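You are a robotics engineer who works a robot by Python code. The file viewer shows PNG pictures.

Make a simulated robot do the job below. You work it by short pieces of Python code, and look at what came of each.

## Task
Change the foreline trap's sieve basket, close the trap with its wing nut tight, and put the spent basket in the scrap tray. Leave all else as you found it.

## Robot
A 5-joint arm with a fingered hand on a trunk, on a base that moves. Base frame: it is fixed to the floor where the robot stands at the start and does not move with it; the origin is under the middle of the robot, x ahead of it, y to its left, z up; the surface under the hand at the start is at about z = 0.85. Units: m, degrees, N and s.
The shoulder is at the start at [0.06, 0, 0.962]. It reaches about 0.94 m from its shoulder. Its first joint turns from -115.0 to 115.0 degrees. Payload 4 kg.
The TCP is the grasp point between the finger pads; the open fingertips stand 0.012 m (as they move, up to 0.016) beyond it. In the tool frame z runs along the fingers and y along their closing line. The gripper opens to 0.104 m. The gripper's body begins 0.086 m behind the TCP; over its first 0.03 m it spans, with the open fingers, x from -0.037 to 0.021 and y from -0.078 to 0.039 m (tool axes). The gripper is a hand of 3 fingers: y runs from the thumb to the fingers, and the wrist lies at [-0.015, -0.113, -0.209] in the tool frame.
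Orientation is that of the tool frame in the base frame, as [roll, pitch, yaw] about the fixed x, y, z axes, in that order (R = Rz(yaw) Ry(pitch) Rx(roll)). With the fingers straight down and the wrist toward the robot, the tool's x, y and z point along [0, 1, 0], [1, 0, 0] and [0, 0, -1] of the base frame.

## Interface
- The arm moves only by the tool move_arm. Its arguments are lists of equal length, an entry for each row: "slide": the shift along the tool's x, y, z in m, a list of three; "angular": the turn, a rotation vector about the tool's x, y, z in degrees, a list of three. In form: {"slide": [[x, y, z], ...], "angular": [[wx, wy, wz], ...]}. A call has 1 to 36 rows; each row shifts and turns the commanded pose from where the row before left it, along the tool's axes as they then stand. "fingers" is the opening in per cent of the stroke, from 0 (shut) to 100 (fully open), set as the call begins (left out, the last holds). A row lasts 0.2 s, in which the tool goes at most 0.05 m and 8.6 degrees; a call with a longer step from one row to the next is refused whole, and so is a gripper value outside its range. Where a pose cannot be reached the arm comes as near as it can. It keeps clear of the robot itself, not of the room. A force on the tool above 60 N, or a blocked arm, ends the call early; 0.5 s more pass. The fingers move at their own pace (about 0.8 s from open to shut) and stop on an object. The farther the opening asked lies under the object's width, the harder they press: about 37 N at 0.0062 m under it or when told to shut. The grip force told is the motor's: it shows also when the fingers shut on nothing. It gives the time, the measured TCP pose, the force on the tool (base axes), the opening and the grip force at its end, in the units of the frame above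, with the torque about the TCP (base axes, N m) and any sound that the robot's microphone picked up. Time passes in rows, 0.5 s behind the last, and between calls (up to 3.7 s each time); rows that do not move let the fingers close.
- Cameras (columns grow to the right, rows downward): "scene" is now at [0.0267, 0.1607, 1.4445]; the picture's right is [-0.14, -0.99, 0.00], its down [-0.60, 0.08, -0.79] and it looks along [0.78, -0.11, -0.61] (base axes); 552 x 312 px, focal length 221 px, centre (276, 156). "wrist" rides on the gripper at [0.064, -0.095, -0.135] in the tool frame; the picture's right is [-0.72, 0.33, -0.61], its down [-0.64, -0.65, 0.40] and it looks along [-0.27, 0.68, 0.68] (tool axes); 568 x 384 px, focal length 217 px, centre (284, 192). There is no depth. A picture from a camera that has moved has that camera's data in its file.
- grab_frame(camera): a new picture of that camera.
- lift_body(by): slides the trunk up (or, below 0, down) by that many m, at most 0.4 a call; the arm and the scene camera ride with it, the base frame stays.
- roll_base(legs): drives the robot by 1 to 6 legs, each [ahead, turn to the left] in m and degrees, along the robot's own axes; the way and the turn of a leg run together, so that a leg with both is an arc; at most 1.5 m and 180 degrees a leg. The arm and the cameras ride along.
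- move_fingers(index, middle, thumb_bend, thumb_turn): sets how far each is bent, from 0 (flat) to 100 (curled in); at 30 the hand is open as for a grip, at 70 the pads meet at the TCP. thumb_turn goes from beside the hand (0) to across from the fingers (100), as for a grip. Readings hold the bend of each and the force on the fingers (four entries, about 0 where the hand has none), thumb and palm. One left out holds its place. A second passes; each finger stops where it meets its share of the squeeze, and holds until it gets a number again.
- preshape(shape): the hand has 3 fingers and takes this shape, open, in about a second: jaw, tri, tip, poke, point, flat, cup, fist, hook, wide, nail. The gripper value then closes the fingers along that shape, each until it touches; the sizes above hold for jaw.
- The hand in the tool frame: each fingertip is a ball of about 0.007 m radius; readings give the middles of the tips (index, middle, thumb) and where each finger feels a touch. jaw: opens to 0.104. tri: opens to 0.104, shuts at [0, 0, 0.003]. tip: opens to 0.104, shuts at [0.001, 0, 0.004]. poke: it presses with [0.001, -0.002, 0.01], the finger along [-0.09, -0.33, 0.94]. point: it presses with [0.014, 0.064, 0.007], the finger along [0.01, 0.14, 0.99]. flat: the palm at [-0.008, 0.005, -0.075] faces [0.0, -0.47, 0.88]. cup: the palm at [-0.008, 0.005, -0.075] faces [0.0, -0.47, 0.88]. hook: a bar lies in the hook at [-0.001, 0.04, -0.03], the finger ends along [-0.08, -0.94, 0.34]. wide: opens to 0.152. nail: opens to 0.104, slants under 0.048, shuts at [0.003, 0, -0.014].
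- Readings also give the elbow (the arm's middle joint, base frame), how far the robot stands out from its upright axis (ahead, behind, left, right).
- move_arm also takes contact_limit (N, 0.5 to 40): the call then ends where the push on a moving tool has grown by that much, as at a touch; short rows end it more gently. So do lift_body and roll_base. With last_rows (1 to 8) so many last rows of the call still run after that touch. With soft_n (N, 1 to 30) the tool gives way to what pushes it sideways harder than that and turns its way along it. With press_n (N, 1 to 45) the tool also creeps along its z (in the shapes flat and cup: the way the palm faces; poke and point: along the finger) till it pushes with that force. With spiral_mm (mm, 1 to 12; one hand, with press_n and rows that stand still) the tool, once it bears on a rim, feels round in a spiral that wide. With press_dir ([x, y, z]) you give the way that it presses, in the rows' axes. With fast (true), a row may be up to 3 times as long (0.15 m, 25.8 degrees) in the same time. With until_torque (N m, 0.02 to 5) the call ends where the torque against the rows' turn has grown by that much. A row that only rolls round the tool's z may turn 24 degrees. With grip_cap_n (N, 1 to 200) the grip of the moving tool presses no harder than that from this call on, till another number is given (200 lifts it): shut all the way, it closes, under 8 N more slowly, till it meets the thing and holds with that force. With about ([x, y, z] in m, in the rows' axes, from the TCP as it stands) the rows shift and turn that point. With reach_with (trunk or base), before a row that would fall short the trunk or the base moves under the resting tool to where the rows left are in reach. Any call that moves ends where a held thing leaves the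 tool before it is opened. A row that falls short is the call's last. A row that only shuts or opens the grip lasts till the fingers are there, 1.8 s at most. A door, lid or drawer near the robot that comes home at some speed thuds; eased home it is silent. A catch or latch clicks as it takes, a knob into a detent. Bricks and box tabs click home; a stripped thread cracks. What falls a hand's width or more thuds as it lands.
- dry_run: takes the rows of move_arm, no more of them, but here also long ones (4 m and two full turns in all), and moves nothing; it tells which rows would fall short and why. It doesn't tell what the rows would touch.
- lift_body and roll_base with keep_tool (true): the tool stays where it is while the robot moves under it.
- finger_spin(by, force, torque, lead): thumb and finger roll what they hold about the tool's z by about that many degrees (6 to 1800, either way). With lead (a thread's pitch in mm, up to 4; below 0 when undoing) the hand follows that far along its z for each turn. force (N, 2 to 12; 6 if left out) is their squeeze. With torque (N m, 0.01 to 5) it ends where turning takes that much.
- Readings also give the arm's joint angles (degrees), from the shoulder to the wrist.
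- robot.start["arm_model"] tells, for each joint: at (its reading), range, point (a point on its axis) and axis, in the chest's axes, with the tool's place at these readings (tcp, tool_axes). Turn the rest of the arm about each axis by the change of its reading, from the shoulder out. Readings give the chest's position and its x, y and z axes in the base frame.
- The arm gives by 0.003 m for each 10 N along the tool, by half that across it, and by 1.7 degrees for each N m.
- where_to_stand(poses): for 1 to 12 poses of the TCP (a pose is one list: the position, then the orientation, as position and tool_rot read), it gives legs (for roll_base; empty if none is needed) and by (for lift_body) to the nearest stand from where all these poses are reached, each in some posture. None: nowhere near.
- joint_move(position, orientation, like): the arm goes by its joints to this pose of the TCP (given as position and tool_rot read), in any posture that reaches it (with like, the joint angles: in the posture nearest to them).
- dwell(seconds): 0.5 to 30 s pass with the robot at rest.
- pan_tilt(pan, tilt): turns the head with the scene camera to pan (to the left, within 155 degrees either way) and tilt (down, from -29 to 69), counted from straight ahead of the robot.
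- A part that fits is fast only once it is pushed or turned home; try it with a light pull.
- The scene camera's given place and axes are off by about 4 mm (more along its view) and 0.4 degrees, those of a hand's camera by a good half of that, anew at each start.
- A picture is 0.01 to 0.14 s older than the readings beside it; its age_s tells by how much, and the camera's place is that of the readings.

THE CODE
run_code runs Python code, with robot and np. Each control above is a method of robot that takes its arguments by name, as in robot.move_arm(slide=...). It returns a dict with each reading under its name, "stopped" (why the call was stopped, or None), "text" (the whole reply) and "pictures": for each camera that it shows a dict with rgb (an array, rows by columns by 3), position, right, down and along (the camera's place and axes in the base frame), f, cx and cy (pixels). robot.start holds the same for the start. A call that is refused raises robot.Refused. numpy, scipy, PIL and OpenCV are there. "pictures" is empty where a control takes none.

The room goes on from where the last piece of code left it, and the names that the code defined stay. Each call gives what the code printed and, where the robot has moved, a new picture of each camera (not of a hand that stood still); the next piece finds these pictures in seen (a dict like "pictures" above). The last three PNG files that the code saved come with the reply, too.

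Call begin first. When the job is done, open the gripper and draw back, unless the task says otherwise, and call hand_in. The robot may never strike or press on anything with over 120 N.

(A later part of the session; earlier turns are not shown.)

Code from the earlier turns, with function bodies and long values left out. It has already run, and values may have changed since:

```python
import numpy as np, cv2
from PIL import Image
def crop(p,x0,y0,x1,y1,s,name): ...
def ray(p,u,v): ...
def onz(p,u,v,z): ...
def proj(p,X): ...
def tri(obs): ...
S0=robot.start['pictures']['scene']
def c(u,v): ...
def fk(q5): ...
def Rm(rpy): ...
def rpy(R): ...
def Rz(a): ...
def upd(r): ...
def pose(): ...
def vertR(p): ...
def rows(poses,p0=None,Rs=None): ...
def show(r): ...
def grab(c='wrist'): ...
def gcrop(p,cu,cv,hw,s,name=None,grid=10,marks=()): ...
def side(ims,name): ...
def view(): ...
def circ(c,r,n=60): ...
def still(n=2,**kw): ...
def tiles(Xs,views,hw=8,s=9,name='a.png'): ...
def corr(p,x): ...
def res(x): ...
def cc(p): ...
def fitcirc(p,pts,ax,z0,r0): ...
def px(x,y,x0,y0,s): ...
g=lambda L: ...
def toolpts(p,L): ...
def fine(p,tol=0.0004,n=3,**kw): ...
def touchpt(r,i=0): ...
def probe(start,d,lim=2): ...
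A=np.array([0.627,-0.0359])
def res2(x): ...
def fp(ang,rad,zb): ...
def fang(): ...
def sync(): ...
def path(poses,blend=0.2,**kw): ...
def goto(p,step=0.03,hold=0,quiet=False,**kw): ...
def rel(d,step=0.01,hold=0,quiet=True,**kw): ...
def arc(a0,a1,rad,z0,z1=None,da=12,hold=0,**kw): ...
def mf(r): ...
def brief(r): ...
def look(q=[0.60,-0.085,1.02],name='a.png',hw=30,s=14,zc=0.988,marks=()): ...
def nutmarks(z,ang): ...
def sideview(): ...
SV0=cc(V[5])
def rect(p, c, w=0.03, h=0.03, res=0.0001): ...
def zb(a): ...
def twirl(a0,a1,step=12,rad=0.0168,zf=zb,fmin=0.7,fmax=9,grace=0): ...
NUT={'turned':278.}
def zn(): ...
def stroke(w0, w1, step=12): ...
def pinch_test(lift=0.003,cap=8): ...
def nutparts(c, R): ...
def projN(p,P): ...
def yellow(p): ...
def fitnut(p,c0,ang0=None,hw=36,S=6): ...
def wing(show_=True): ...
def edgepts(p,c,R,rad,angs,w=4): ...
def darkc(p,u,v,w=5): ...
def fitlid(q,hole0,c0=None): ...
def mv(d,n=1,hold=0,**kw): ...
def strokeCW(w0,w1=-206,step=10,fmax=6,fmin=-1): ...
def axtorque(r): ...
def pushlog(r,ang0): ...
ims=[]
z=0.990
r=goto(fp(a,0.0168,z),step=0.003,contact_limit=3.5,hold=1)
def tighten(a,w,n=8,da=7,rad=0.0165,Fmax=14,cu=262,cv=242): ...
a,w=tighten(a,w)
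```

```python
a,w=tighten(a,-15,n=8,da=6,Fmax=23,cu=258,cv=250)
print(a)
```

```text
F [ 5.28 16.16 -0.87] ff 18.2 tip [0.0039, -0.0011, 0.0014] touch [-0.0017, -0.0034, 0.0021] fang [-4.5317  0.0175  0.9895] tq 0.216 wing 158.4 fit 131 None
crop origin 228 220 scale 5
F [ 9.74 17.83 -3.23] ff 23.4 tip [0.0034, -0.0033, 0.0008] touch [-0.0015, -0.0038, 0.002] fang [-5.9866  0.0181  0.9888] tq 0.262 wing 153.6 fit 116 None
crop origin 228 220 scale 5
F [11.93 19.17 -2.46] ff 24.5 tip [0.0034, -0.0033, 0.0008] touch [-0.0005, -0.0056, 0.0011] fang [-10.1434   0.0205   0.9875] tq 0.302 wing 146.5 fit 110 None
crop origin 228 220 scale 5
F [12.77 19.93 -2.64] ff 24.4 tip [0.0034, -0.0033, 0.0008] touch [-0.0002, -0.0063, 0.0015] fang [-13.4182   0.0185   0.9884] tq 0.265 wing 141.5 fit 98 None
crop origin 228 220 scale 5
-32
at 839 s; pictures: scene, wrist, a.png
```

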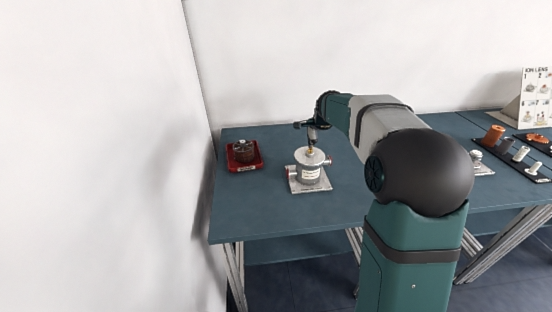

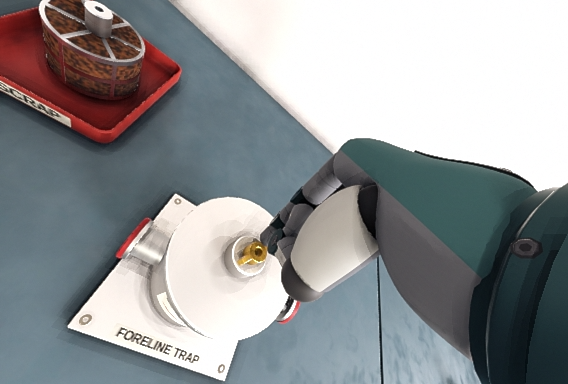

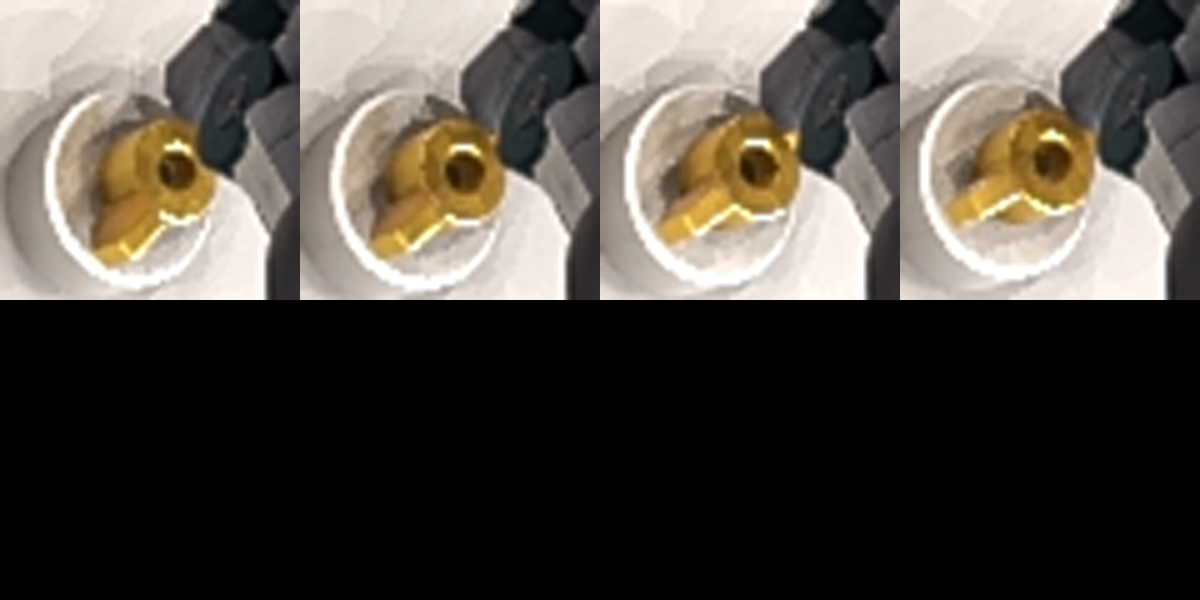

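```python
r=arc(a,5,0.0165,0.990,da=8,hold=2,blend=0);brief(r)
z=0.9925;a=3
r=goto(fp(a,0.0175,z),step=0.002,hold=2,quiet=True);brief(r)
r=arc(a,-18,0.0175,z,da=5,hold=2,blend=0);brief(r);a=-18
def tighten2(a,w,n,da,rad,Tmax,Fmax):
    ims=[]
    for i in range(n):
        r=arc(a,a-da,rad,z,hold=4,blend=0);a-=da
        w,p=pushlog(r,w);ims.append(gcrop(p,255,245,30,5,grid=0))
        if np.linalg.norm(mf(r))>Fmax or axtorque(r)>Tmax or r['fingertips'][0][1]<-0.007 or r['stopped'] or (i>1 and r['finger forces'][0]<3):break
    while len(ims)<8: ims.append(ims[0]*0)
    Image.fromarray(np.vstack([np.hstack(ims[:4]),np.hstack(ims[4:8])])).save('a.png');return a,w
a,w=tighten2(a,-38,8,6,0.0175,0.41,31);print(a)
```

```text
t 841.0 pos [0.643, -0.0378, 0.9938] F [ 2.34 -1.48  0.12] ff [3.1, 0.0, 0.1, 0.0, 0.1, 0.1] ang,r,z [-0.2461  0.018   0.9908] tip [0.0039, -0.0094, -0.0015] touch [0.0014, -0.0089, 0.0057] None
t 842.0 pos [0.6439, -0.037, 0.9961] F [ 0.55 -0.34 -0.18] ff [0.0, 0.0, 0.0, 0.0, 0.0, 0.1] ang,r,z [2.2011 0.0189 0.9931] tip [0.0025, -0.003, 0.0025] touch None None
t 843.5 pos [0.6422, -0.0417, 0.9955] F [1.08 3.89 0.75] ff [4.1, 0.1, 0.1, 0.0, 0.1, 0.0] ang,r,z [-13.0587   0.0176   0.9925] tip [0.0017, 0.0012, 0.0032] touch [-0.0017, -0.0018, 0.003] None
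F [2.51 7.42 0.29] ff 8.3 tip [0.0017, 0.0012, 0.0032] touch [-0.0022, -0.0008, 0.003] fang [-16.4411   0.0166   0.9918] tq 0.117 wing 142.4 fit 74 None
crop origin 225 215 scale 5
F [ 5.18 11.9  -0.08] ff 12.1 tip [0.0025, 0.0022, 0.0037] touch [-0.002, -0.0003, 0.0045] fang [-18.3133   0.0162   0.992 ] tq 0.199 wing 141.9 fit 64 None
crop origin 225 215 scale 5
F [ 7.51 14.18  0.4 ] ff 16.2 tip [0.0024, 0.0027, 0.0032] touch [-0.0008, -0.0002, 0.0023] fang [-18.6437   0.0163   0.9918] tq 0.245 wing 141.8 fit 66 None
crop origin 225 215 scale 5
F [ 8.84 15.87  0.52] ff 17.9 tip [0.0028, 0.0023, 0.0042] touch [-0.0014, -0.0006, 0.0041] fang [-26.5568   0.0175   0.994 ] tq 0.301 wing 138.0 fit 67 None
crop origin 225 215 scale 5
F [11.49 16.33 -0.1 ] ff 19.9 tip [0.0021, 0.0011, 0.0031] touch [-0.0013, -0.0011, 0.0033] fang [-28.9378   0.0172   0.9929] tq 0.322 wing 133.2 fit 72 None
crop origin 225 215 scale 5
F [12.19 16.17  0.11] ff 19.4 tip [0.0017, 0.0017, 0.0045] touch [-0.0011, -0.0006, 0.0049] fang [-33.5821   0.0179   0.9926] tq 0.352 wing 129.2 fit 67 None
crop origin 225 215 scale 5
F [14.75 15.47 -0.66] ff 19.4 tip [0.0017, 0.0017, 0.0045] touch [0.0005, -0.001, 0.0039] fang [-40.1244   0.0176   0.9933] tq 0.346 wing 122.1 fit 70 None
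crop origin 225 215 scale 5
F [16.28 15.7  -0.7 ] ff 20.9 tip [0.0022, 0.0017, 0.0032] touch [0.0, -0.0015, 0.0039] fang [-41.2503   0.0175   0.9933] tq 0.365 wing 120.9 fit 63 None
crop origin 225 215 scale 5
-66
at 854 s; pictures: scene, wrist, a.png
```

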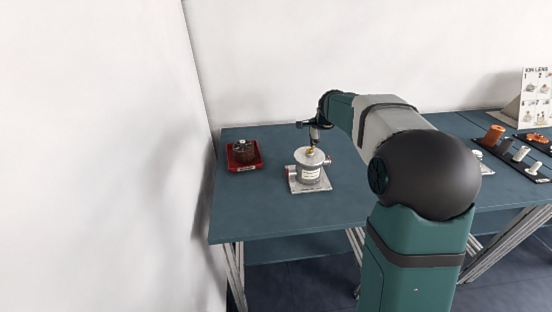

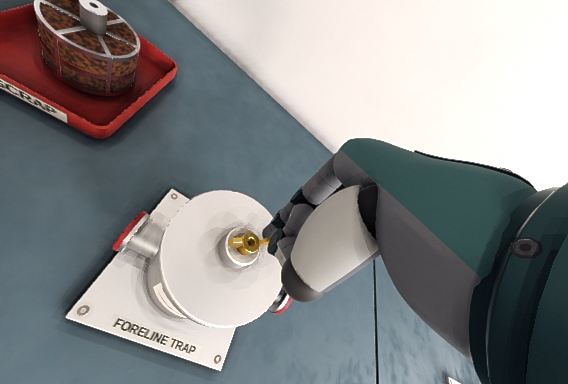

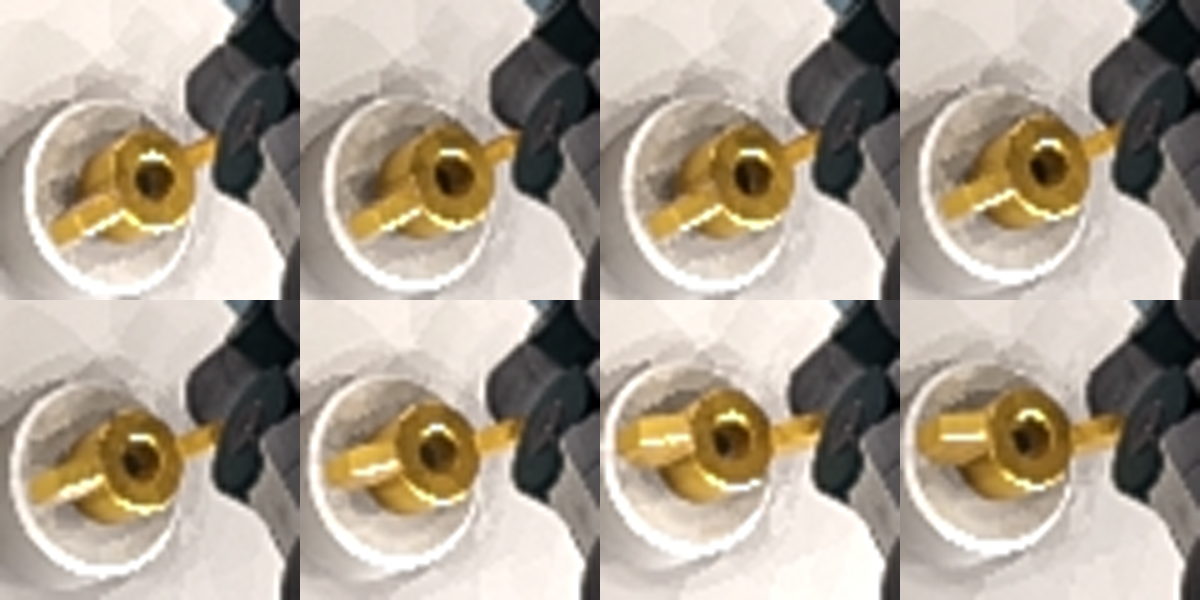

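```python
a,w=tighten2(a,-59,5,6,0.0175,0.43,31);print(a)
r=arc(a,a+50,0.0178,z,da=7,hold=2,blend=0);brief(r)
r=mv([0,0,0.03],n=5);brief(r)
NUT['turned']=-120
w=wing()
SV11=sideview();side([rect(SV0,[*A,0.965],w=0.06,h=0.05,res=0.0002),rect(SV11,[*A,0.965],w=0.06,h=0.05,res=0.0002)],'b.png')
```

```text
F [18.55 14.52 -0.76] ff 23.7 tip [0.0022, 0.0022, 0.0043] touch [0.0007, -0.001, 0.0044] fang [-44.9751   0.0166   0.993 ] tq 0.363 wing 116.2 fit 65 None
crop origin 225 215 scale 5
F [20.34 14.02 -0.55] ff 24.7 tip [0.0022, 0.0022, 0.0043] touch [0.0003, -0.0019, 0.0036] fang [-45.9311   0.0167   0.9929] tq 0.379 wing 113.8 fit 65 None
crop origin 225 215 scale 5
F [23.41 12.83  0.24] ff 26.2 tip [0.0022, 0.0022, 0.0043] touch [0.0001, -0.0009, 0.0043] fang [-54.8818   0.0164   0.9926] tq 0.435 wing 107.3 fit 59 None
crop origin 225 215 scale 5
-84
t 859.8 pos [0.6407, -0.0476, 0.9932] F [ 6.26 -1.01 -1.29] ff [5.2, 0.0, 0.0, 0.1, 0.1, 0.1] ang,r,z [-32.2208   0.0186   0.9902] tip [0.0028, -0.0056, 0.0002] touch [0.0007, -0.0106, 0.0005] None
t 861.2 pos [0.6402, -0.0482, 1.0252] F [-0.1 -0.2 -1. ] ff [0.0, 0.1, 0.0, 0.1, 0.0, 0.0] ang,r,z [-34.6306   0.0185   1.0222] tip [0.0019, 0.0002, 0.0027] touch None None
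nut [ 0.6276 -0.0346] wing 107.80128715324989 fit 50.48733794564233
crop origin 168 210 scale 12
at 866 s; pictures: scene, wrist, a.png, b.png
```

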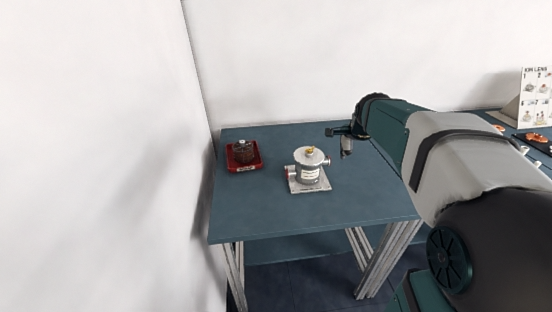

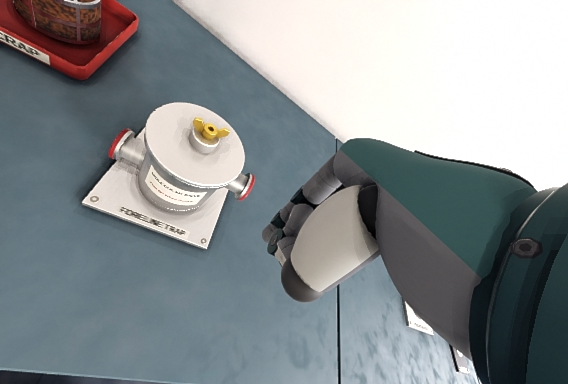

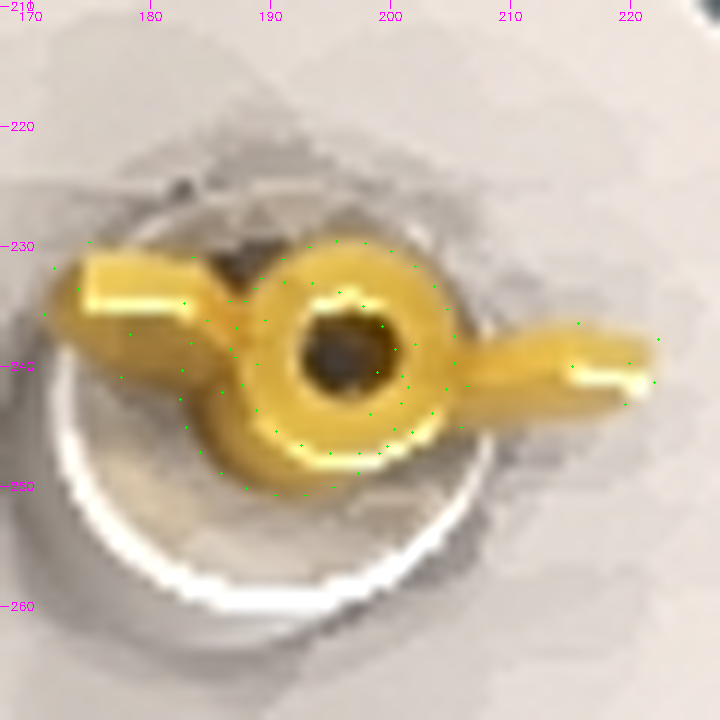

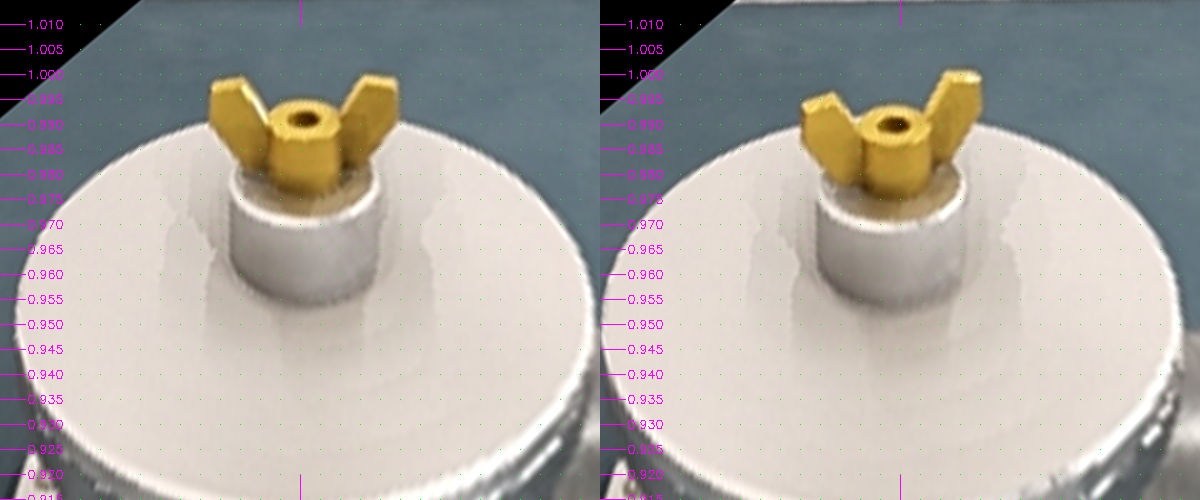

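```python
goto([0.52,-0.15,1.12],quiet=True)
r=upd(robot.preshape(shape='jaw'));r=still(1,fingers=100)
r=goto([0.56,-0.32,1.19],hold=2)
S1=grab('scene')
a0=np.asarray(S0['rgb'])[115:215,210:410];a1=np.asarray(S1['rgb'])[115:215,210:410]
Image.fromarray(np.vstack([a0,a1]).astype(np.uint8)).resize((1000,1000),Image.BICUBIC).save('a.png')
```

```text
t 871.3 pos [0.5582, -0.32, 1.1913] rot [179.9, 0.2, 56.2] F [0.0, 0.2, -0.2] T [0.02, 0.03, 0.0] open 0.0978 grip 0.1 ff [0.0, 0.1, 0.0, 0.0, 0.1, 0.0] stop None
   > mean force: [0.18, -0.3, 0.35]
   > joints allow a turn about the tool's z of: [0.0, 0.0]
at 871 s; pictures: scene, wrist, a.png
```

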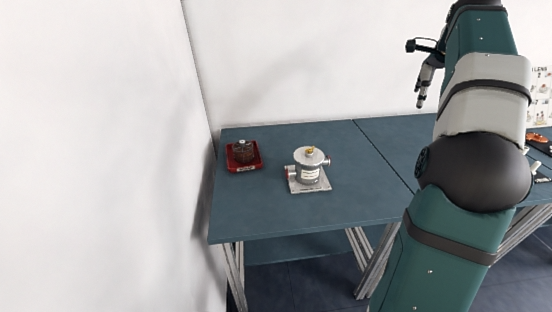

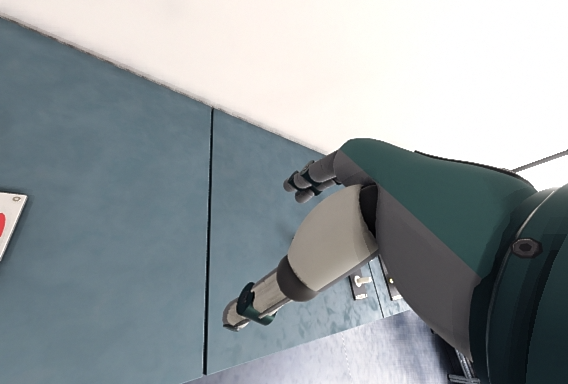

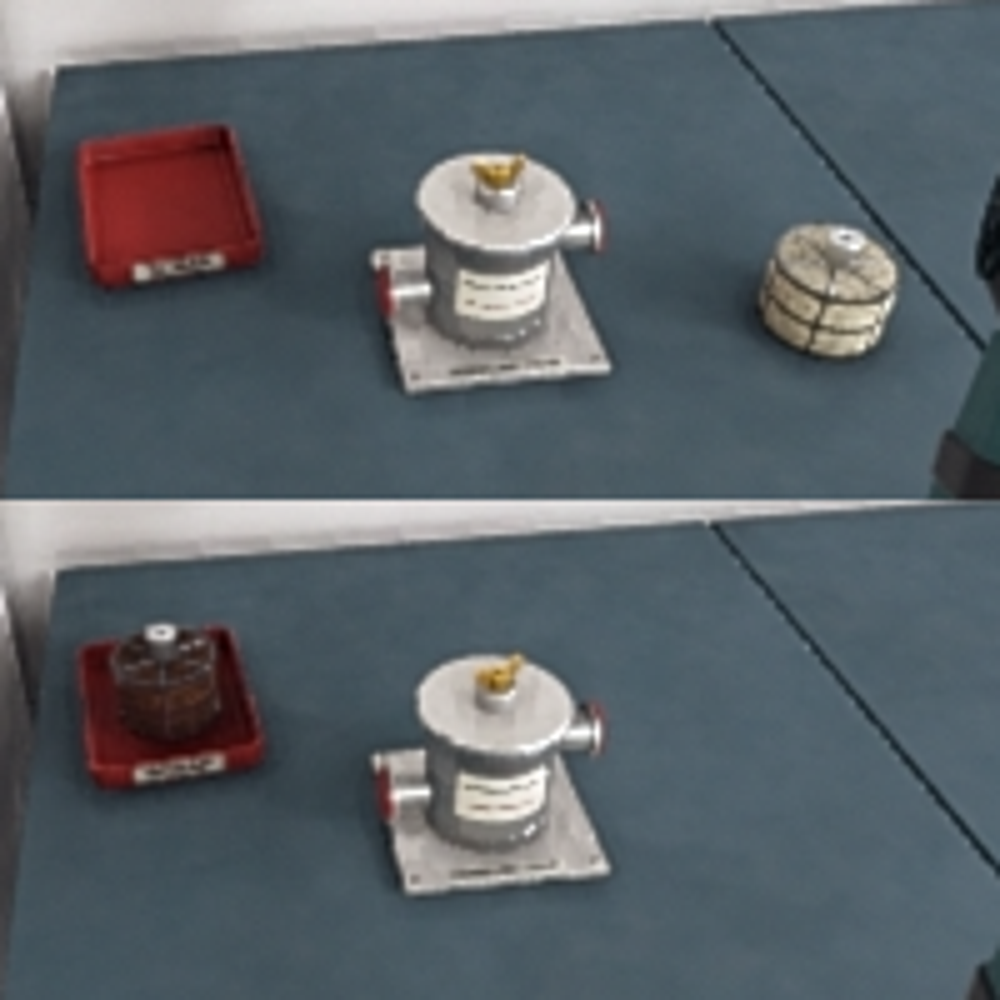

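Request:
hand_in()

```text
Handed in.
```

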